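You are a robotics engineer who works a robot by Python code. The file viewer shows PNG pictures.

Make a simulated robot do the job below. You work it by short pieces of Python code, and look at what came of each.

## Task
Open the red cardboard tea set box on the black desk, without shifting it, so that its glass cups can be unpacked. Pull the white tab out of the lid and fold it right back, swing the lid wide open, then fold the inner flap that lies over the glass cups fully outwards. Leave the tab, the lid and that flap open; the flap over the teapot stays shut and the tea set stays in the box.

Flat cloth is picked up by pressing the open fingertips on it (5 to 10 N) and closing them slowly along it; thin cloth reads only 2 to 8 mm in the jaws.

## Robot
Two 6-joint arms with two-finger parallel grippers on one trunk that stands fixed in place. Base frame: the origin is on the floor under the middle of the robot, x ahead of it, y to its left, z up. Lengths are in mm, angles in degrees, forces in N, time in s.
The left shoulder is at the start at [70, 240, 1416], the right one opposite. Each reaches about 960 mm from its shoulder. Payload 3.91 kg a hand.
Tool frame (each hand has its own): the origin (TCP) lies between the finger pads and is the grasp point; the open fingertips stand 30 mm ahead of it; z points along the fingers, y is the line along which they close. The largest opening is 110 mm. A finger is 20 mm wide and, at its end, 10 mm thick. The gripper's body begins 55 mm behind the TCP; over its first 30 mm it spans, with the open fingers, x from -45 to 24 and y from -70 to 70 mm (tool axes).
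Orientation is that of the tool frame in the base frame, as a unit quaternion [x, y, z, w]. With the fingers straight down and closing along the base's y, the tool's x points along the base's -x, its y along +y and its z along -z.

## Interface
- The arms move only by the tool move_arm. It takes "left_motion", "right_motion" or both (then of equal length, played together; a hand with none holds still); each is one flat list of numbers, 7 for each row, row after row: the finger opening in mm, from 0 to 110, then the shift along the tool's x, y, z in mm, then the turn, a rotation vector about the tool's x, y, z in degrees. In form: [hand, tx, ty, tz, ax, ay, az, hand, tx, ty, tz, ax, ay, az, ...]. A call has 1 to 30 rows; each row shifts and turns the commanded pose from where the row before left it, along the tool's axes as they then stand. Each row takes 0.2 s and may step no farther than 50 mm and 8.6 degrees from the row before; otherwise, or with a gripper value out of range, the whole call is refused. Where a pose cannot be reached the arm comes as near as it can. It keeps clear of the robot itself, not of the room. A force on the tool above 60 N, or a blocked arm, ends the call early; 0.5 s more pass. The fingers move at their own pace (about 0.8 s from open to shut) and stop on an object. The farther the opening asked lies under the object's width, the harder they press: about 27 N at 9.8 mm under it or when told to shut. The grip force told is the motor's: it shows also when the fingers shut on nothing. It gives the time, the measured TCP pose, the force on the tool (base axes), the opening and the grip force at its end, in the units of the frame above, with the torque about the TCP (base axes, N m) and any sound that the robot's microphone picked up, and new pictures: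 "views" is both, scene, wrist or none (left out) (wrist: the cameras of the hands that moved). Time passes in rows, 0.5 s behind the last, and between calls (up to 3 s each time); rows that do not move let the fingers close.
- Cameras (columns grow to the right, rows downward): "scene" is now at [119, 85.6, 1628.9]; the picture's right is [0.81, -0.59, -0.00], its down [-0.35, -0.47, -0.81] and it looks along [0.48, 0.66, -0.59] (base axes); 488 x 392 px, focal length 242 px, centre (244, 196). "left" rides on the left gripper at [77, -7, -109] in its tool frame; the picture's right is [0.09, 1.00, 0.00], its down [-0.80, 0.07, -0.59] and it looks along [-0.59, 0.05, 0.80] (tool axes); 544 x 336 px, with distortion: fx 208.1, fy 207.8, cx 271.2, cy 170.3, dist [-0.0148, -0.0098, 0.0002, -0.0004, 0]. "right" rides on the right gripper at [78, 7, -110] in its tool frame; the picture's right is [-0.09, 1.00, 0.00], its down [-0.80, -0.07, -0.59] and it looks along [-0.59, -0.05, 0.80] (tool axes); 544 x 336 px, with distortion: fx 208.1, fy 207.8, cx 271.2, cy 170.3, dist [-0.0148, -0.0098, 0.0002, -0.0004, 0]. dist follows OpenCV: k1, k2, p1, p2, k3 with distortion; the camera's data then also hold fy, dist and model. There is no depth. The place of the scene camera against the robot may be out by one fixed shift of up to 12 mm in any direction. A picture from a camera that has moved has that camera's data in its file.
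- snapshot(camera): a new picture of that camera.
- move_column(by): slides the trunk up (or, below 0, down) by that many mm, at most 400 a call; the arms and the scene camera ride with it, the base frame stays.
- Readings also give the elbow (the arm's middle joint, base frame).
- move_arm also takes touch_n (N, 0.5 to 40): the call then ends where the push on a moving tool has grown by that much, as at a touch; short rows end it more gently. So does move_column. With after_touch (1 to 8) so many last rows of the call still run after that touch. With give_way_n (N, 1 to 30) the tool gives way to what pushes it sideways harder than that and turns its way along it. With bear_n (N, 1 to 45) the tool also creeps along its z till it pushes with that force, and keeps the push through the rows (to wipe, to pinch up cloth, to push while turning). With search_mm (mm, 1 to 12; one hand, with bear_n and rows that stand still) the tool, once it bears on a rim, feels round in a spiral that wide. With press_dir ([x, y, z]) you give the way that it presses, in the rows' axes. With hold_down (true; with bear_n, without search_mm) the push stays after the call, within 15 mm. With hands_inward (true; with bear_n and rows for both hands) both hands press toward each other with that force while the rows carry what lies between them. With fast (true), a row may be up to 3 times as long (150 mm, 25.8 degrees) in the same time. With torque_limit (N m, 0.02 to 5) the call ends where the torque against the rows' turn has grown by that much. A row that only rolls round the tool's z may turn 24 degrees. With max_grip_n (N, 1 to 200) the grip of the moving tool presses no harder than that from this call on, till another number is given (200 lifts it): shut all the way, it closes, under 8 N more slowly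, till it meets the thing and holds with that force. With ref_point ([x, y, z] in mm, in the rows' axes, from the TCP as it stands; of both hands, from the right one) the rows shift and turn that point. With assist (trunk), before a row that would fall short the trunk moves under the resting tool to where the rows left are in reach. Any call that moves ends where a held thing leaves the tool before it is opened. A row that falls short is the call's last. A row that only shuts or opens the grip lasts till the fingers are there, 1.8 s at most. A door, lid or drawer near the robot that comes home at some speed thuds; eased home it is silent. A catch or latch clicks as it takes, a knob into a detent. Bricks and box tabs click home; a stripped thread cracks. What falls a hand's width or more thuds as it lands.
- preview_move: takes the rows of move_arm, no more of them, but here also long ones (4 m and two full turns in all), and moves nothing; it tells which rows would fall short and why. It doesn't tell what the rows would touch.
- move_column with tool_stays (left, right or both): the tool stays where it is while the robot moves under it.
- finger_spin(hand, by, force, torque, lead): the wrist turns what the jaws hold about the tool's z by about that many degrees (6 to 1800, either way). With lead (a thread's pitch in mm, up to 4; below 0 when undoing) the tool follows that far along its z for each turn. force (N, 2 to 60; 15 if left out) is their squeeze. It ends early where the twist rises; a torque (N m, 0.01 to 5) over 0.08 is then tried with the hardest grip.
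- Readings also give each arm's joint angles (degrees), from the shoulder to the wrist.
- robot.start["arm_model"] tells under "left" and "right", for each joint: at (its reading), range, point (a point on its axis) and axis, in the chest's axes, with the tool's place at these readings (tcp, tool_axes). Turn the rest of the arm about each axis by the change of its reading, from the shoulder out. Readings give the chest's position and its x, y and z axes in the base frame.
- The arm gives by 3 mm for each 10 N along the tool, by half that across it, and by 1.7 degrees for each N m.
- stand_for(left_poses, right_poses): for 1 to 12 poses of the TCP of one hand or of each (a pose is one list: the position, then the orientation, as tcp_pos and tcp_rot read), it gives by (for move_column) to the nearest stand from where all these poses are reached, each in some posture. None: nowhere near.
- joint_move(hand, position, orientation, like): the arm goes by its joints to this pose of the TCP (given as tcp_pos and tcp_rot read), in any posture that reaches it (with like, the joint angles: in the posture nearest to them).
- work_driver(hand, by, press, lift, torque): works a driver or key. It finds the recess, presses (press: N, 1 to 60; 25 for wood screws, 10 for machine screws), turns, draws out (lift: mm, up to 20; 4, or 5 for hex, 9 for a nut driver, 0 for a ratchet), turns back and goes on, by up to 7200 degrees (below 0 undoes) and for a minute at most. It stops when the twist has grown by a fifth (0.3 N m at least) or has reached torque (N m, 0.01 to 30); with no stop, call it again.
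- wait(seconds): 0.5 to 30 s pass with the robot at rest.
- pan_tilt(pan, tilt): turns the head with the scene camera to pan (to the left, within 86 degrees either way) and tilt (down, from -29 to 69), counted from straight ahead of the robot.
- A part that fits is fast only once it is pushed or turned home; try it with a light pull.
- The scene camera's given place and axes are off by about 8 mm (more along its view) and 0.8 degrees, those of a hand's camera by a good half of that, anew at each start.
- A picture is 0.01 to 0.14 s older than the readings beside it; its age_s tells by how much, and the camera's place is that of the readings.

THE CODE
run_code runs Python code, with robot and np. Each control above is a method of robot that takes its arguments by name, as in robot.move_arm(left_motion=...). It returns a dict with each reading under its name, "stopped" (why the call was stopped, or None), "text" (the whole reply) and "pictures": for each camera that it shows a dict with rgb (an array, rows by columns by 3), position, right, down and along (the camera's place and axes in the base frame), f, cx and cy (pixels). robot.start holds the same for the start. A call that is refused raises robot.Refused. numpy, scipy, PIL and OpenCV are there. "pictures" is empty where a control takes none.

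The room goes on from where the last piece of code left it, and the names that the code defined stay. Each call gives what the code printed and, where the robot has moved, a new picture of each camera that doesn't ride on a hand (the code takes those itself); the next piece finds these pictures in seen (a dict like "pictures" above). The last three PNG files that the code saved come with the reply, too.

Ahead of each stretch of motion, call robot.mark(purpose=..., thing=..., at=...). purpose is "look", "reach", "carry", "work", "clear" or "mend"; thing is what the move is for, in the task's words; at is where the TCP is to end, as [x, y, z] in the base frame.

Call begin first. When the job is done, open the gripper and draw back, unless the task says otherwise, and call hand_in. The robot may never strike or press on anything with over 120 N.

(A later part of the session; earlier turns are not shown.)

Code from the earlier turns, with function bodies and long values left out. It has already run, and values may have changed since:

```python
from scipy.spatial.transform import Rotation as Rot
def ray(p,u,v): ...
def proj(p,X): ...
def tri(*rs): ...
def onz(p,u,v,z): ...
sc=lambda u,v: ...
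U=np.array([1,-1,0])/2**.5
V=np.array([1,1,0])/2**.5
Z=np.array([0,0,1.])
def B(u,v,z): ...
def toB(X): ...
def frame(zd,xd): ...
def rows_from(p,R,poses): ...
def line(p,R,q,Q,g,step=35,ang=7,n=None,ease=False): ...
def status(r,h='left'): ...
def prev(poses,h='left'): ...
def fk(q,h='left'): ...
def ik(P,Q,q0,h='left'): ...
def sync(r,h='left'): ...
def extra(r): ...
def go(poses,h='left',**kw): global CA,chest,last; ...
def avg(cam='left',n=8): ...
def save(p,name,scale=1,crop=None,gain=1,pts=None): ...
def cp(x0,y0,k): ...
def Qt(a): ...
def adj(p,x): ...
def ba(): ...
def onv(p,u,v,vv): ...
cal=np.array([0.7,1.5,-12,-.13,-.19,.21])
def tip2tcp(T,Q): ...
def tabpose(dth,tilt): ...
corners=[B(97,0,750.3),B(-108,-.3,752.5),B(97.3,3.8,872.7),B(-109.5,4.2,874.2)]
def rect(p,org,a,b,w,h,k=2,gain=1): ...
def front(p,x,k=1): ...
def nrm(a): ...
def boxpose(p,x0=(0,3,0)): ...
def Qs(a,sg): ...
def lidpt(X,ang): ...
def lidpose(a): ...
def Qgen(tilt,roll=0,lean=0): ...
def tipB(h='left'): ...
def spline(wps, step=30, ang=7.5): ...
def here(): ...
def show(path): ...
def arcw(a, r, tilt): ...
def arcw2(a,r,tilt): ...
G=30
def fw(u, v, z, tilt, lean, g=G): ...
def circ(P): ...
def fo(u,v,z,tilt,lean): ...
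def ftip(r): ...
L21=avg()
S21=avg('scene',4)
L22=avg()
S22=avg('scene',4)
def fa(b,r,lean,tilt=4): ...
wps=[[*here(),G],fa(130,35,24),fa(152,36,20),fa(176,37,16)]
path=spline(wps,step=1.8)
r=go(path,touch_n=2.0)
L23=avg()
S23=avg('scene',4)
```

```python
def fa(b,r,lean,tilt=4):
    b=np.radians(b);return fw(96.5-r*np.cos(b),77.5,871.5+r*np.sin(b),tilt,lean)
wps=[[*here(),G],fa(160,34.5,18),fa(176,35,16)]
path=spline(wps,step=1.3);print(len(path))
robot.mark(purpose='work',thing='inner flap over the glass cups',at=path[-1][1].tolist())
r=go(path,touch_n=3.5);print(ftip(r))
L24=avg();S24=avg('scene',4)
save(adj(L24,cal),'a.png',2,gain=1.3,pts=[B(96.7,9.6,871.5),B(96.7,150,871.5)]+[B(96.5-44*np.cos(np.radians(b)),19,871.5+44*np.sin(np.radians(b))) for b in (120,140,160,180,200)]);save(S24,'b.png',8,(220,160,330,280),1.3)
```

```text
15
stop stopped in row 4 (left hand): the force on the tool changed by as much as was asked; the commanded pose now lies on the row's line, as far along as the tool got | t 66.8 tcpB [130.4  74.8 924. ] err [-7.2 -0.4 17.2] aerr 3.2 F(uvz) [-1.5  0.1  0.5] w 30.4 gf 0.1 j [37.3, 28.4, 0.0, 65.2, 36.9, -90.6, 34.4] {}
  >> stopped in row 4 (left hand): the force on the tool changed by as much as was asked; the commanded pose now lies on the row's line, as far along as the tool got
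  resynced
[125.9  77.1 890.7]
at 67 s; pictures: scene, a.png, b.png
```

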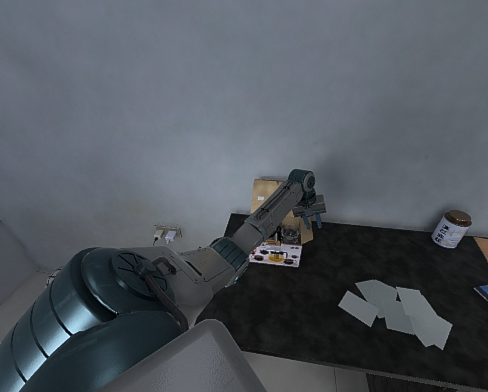

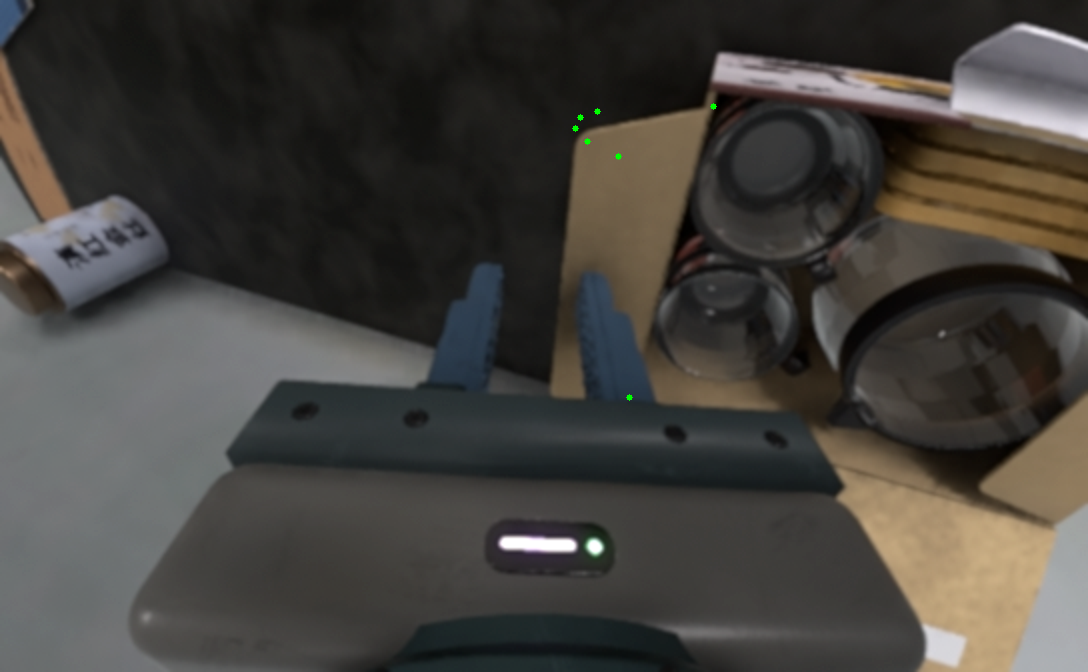

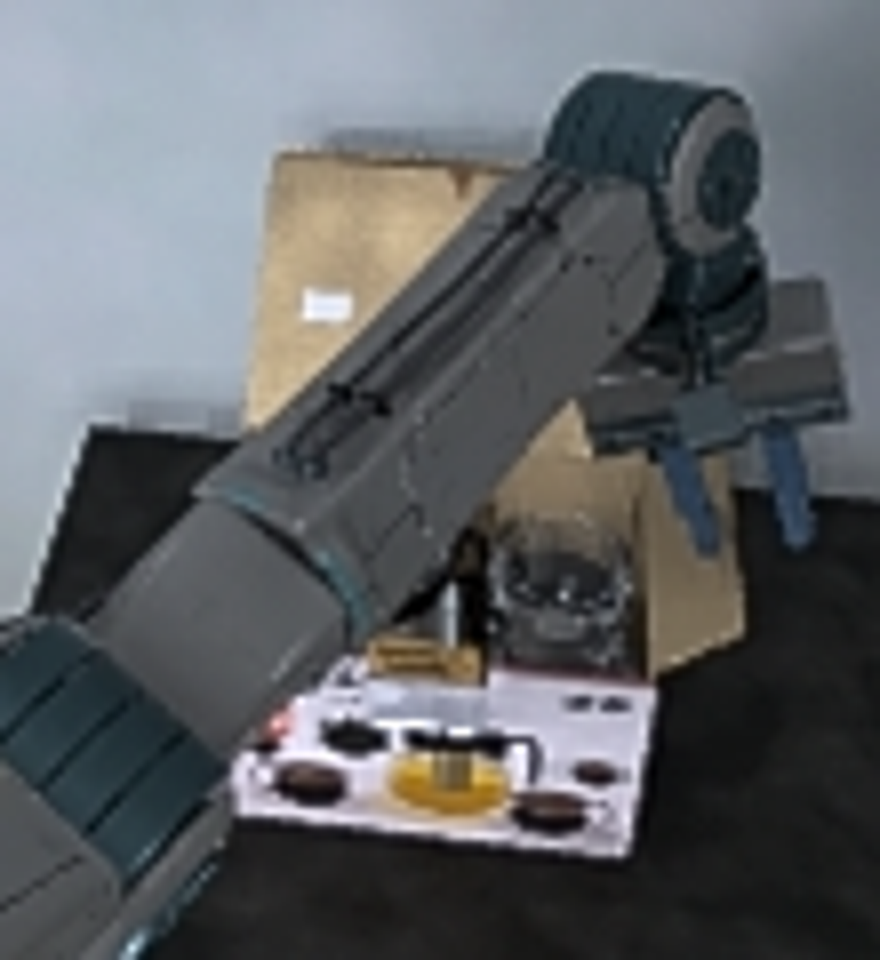

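```python
w=here()
wps=[[*w,G],[w[0]-8,w[1]-6,w[2]+30,6,0,17,34],[70,10,975,20,0,8,70],[0,-80,985,36,0,0,100]]
path=spline(wps,step=26);show(path);prev(path)
robot.mark(purpose='clear',thing='inner flap over the glass cups',at=path[-1][1].tolist())
r=go(path,max_grip_n=200)
L25=avg();S25=avg('scene',4)
print(boxpose(L25,(0,0,0)))
A=adj(L25,cal)
pts=corners[:2]+[B(96.5-44*np.cos(np.radians(b)),19,871.5+44*np.sin(np.radians(b))) for b in (130,150)]+[B(-64.5,19,871.5)]
for th in (135,):
    t=np.radians(th);k=B(-5,1-19.7*np.sin(t),856.5+19.7*np.cos(t));tp=k+19.7*(V*np.cos(t)+Z*np.sin(t));pts+=[tp+21.5*U,tp-21.5*U]
for a in (120,135):
    for rr in (75,152):
        for u in (97,-109): pts.append(B(u,154-rr*np.cos(np.radians(a)),872.5+rr*np.sin(np.radians(a))))
save(A,'a.png',4,(150,0,400,210),gain=1.2,pts=pts);save(S25,'b.png',8,(220,160,330,280),1.3)
```

```text
33 tip [134.6  72.7 919.9] cam [  96.7  -24.5 1054.6] [ 37.8  28.6   0.   68.4  34.9 -93.8  35.7] 0.0
39 tip [123.   62.9 939.7] cam [  90.9  -40.8 1071. ] [ 35.8  29.5   0.   75.2  32.9 -97.   38. ] 0.0
48 tip [108.1  49.  954.3] cam [  81.7  -62.3 1080.5] [ 32.8  30.6   0.   82.7  31.  -99.4  40.3] 0.0
58 tip [ 92.2  33.3 965.4] cam [  71.2  -85.8 1085.3] [  29.5   31.9    0.    89.9   29.1 -101.2   42.5] 0.0
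67 tip [ 75.8  16.4 973.2] cam [  60.3 -110.4 1085.9] [  25.8   33.1    0.    96.8   26.9 -102.4   44.7] 0.0
75 tip [ 59.6  -1.8 977.4] cam [  49.3 -135.7 1082.2] [  21.9   34.3    0.   103.3   24.2 -103.2   46.9] 0.0
82 tip [ 43.9 -20.7 980.6] cam [  38.6 -161.  1077.1] [  18.    35.2    0.   109.3   21.3 -103.9   49. ] 0.0
89 tip [ 28.8 -40.  983. ] cam [  28.  -185.9 1070.9] [  14.    36.     0.   114.9   18.1 -104.5   51. ] 0.0
95 tip [ 14.1 -59.8 984.5] cam [  17.4 -210.6 1063.7] [  10.    36.5    0.   120.1   14.4 -104.9   52.8] 0.0
100 tip [ -0. -80. 985.] cam [   7.  -234.9 1055.4] [   5.9   36.6    0.   125.    10.2 -105.1   54.3] 0.0
every row is in reach
stop None | t 69.3 tcpB [   1.8  -98.4 1008.7] err [ 1.8 -0.7 -0.6] aerr 0.3 F(uvz) [-0.6  0.6 -0.2] w 99.9 gf 0.0 j [5.6, 36.6, 0.0, 125.7, 9.8, -105.5, 54.3] {}
(array([2.2, 0.8, 0.4]), np.float32(0.022))
at 69 s; pictures: scene, a.png, b.png
```

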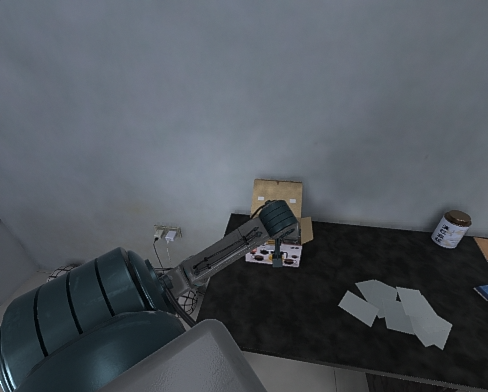

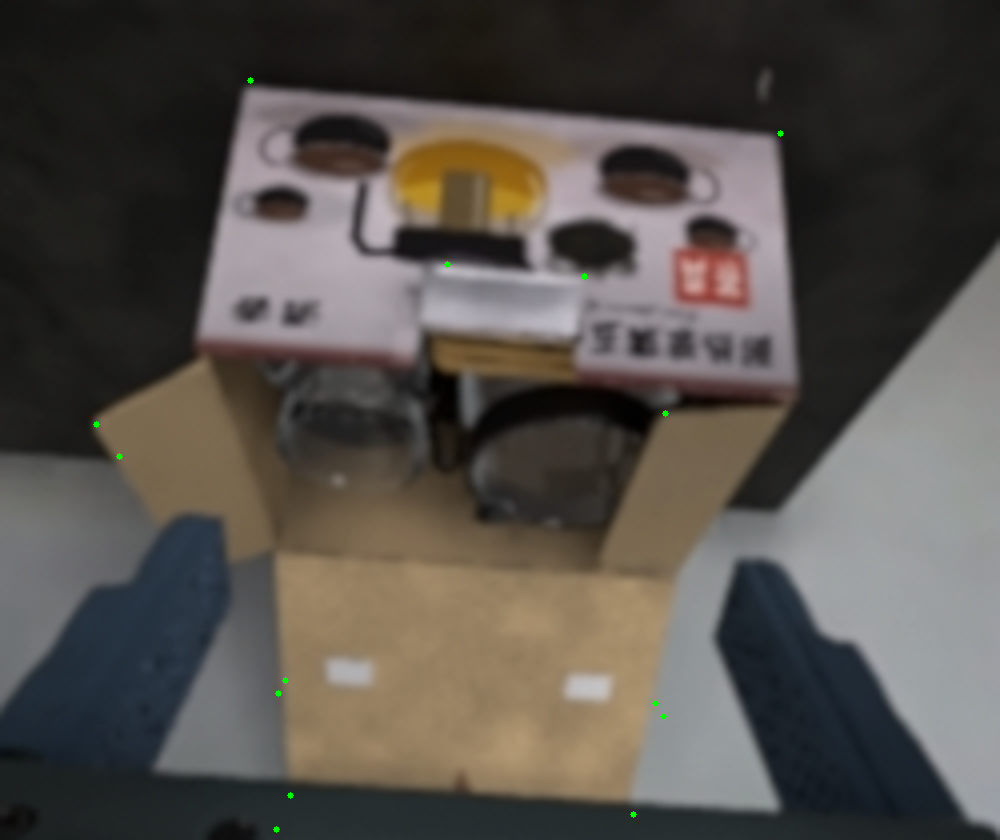

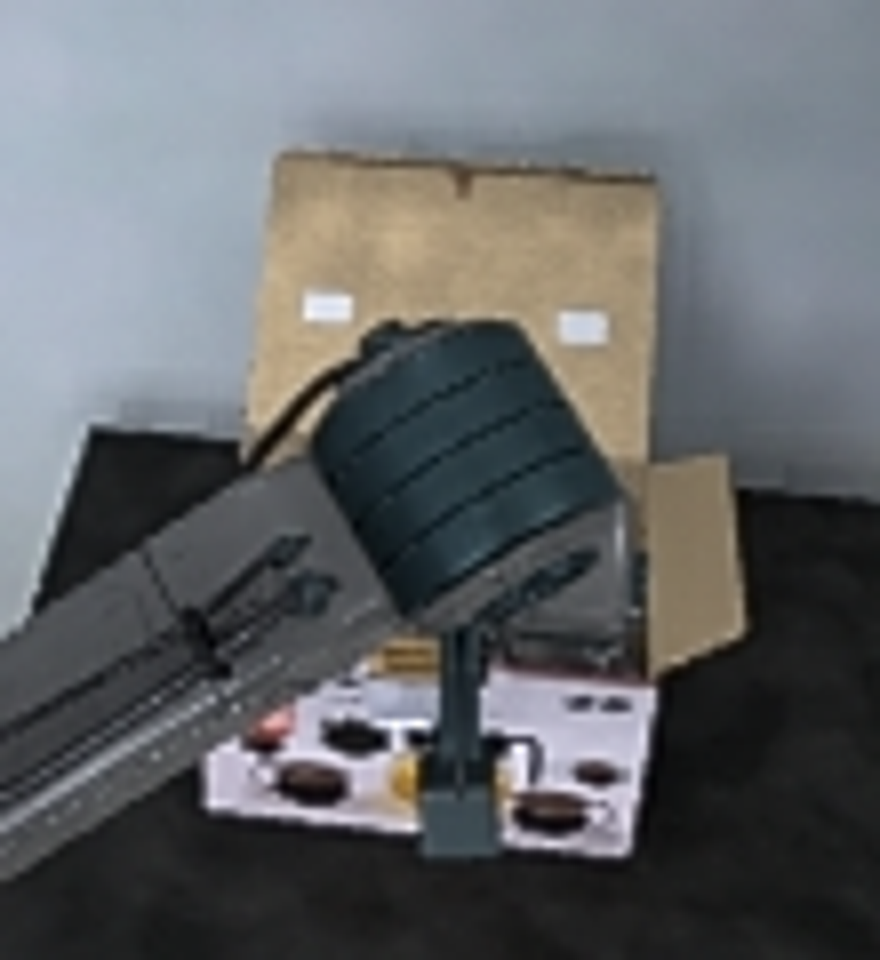

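Request:
hand_in()

```text
Handed in.
```

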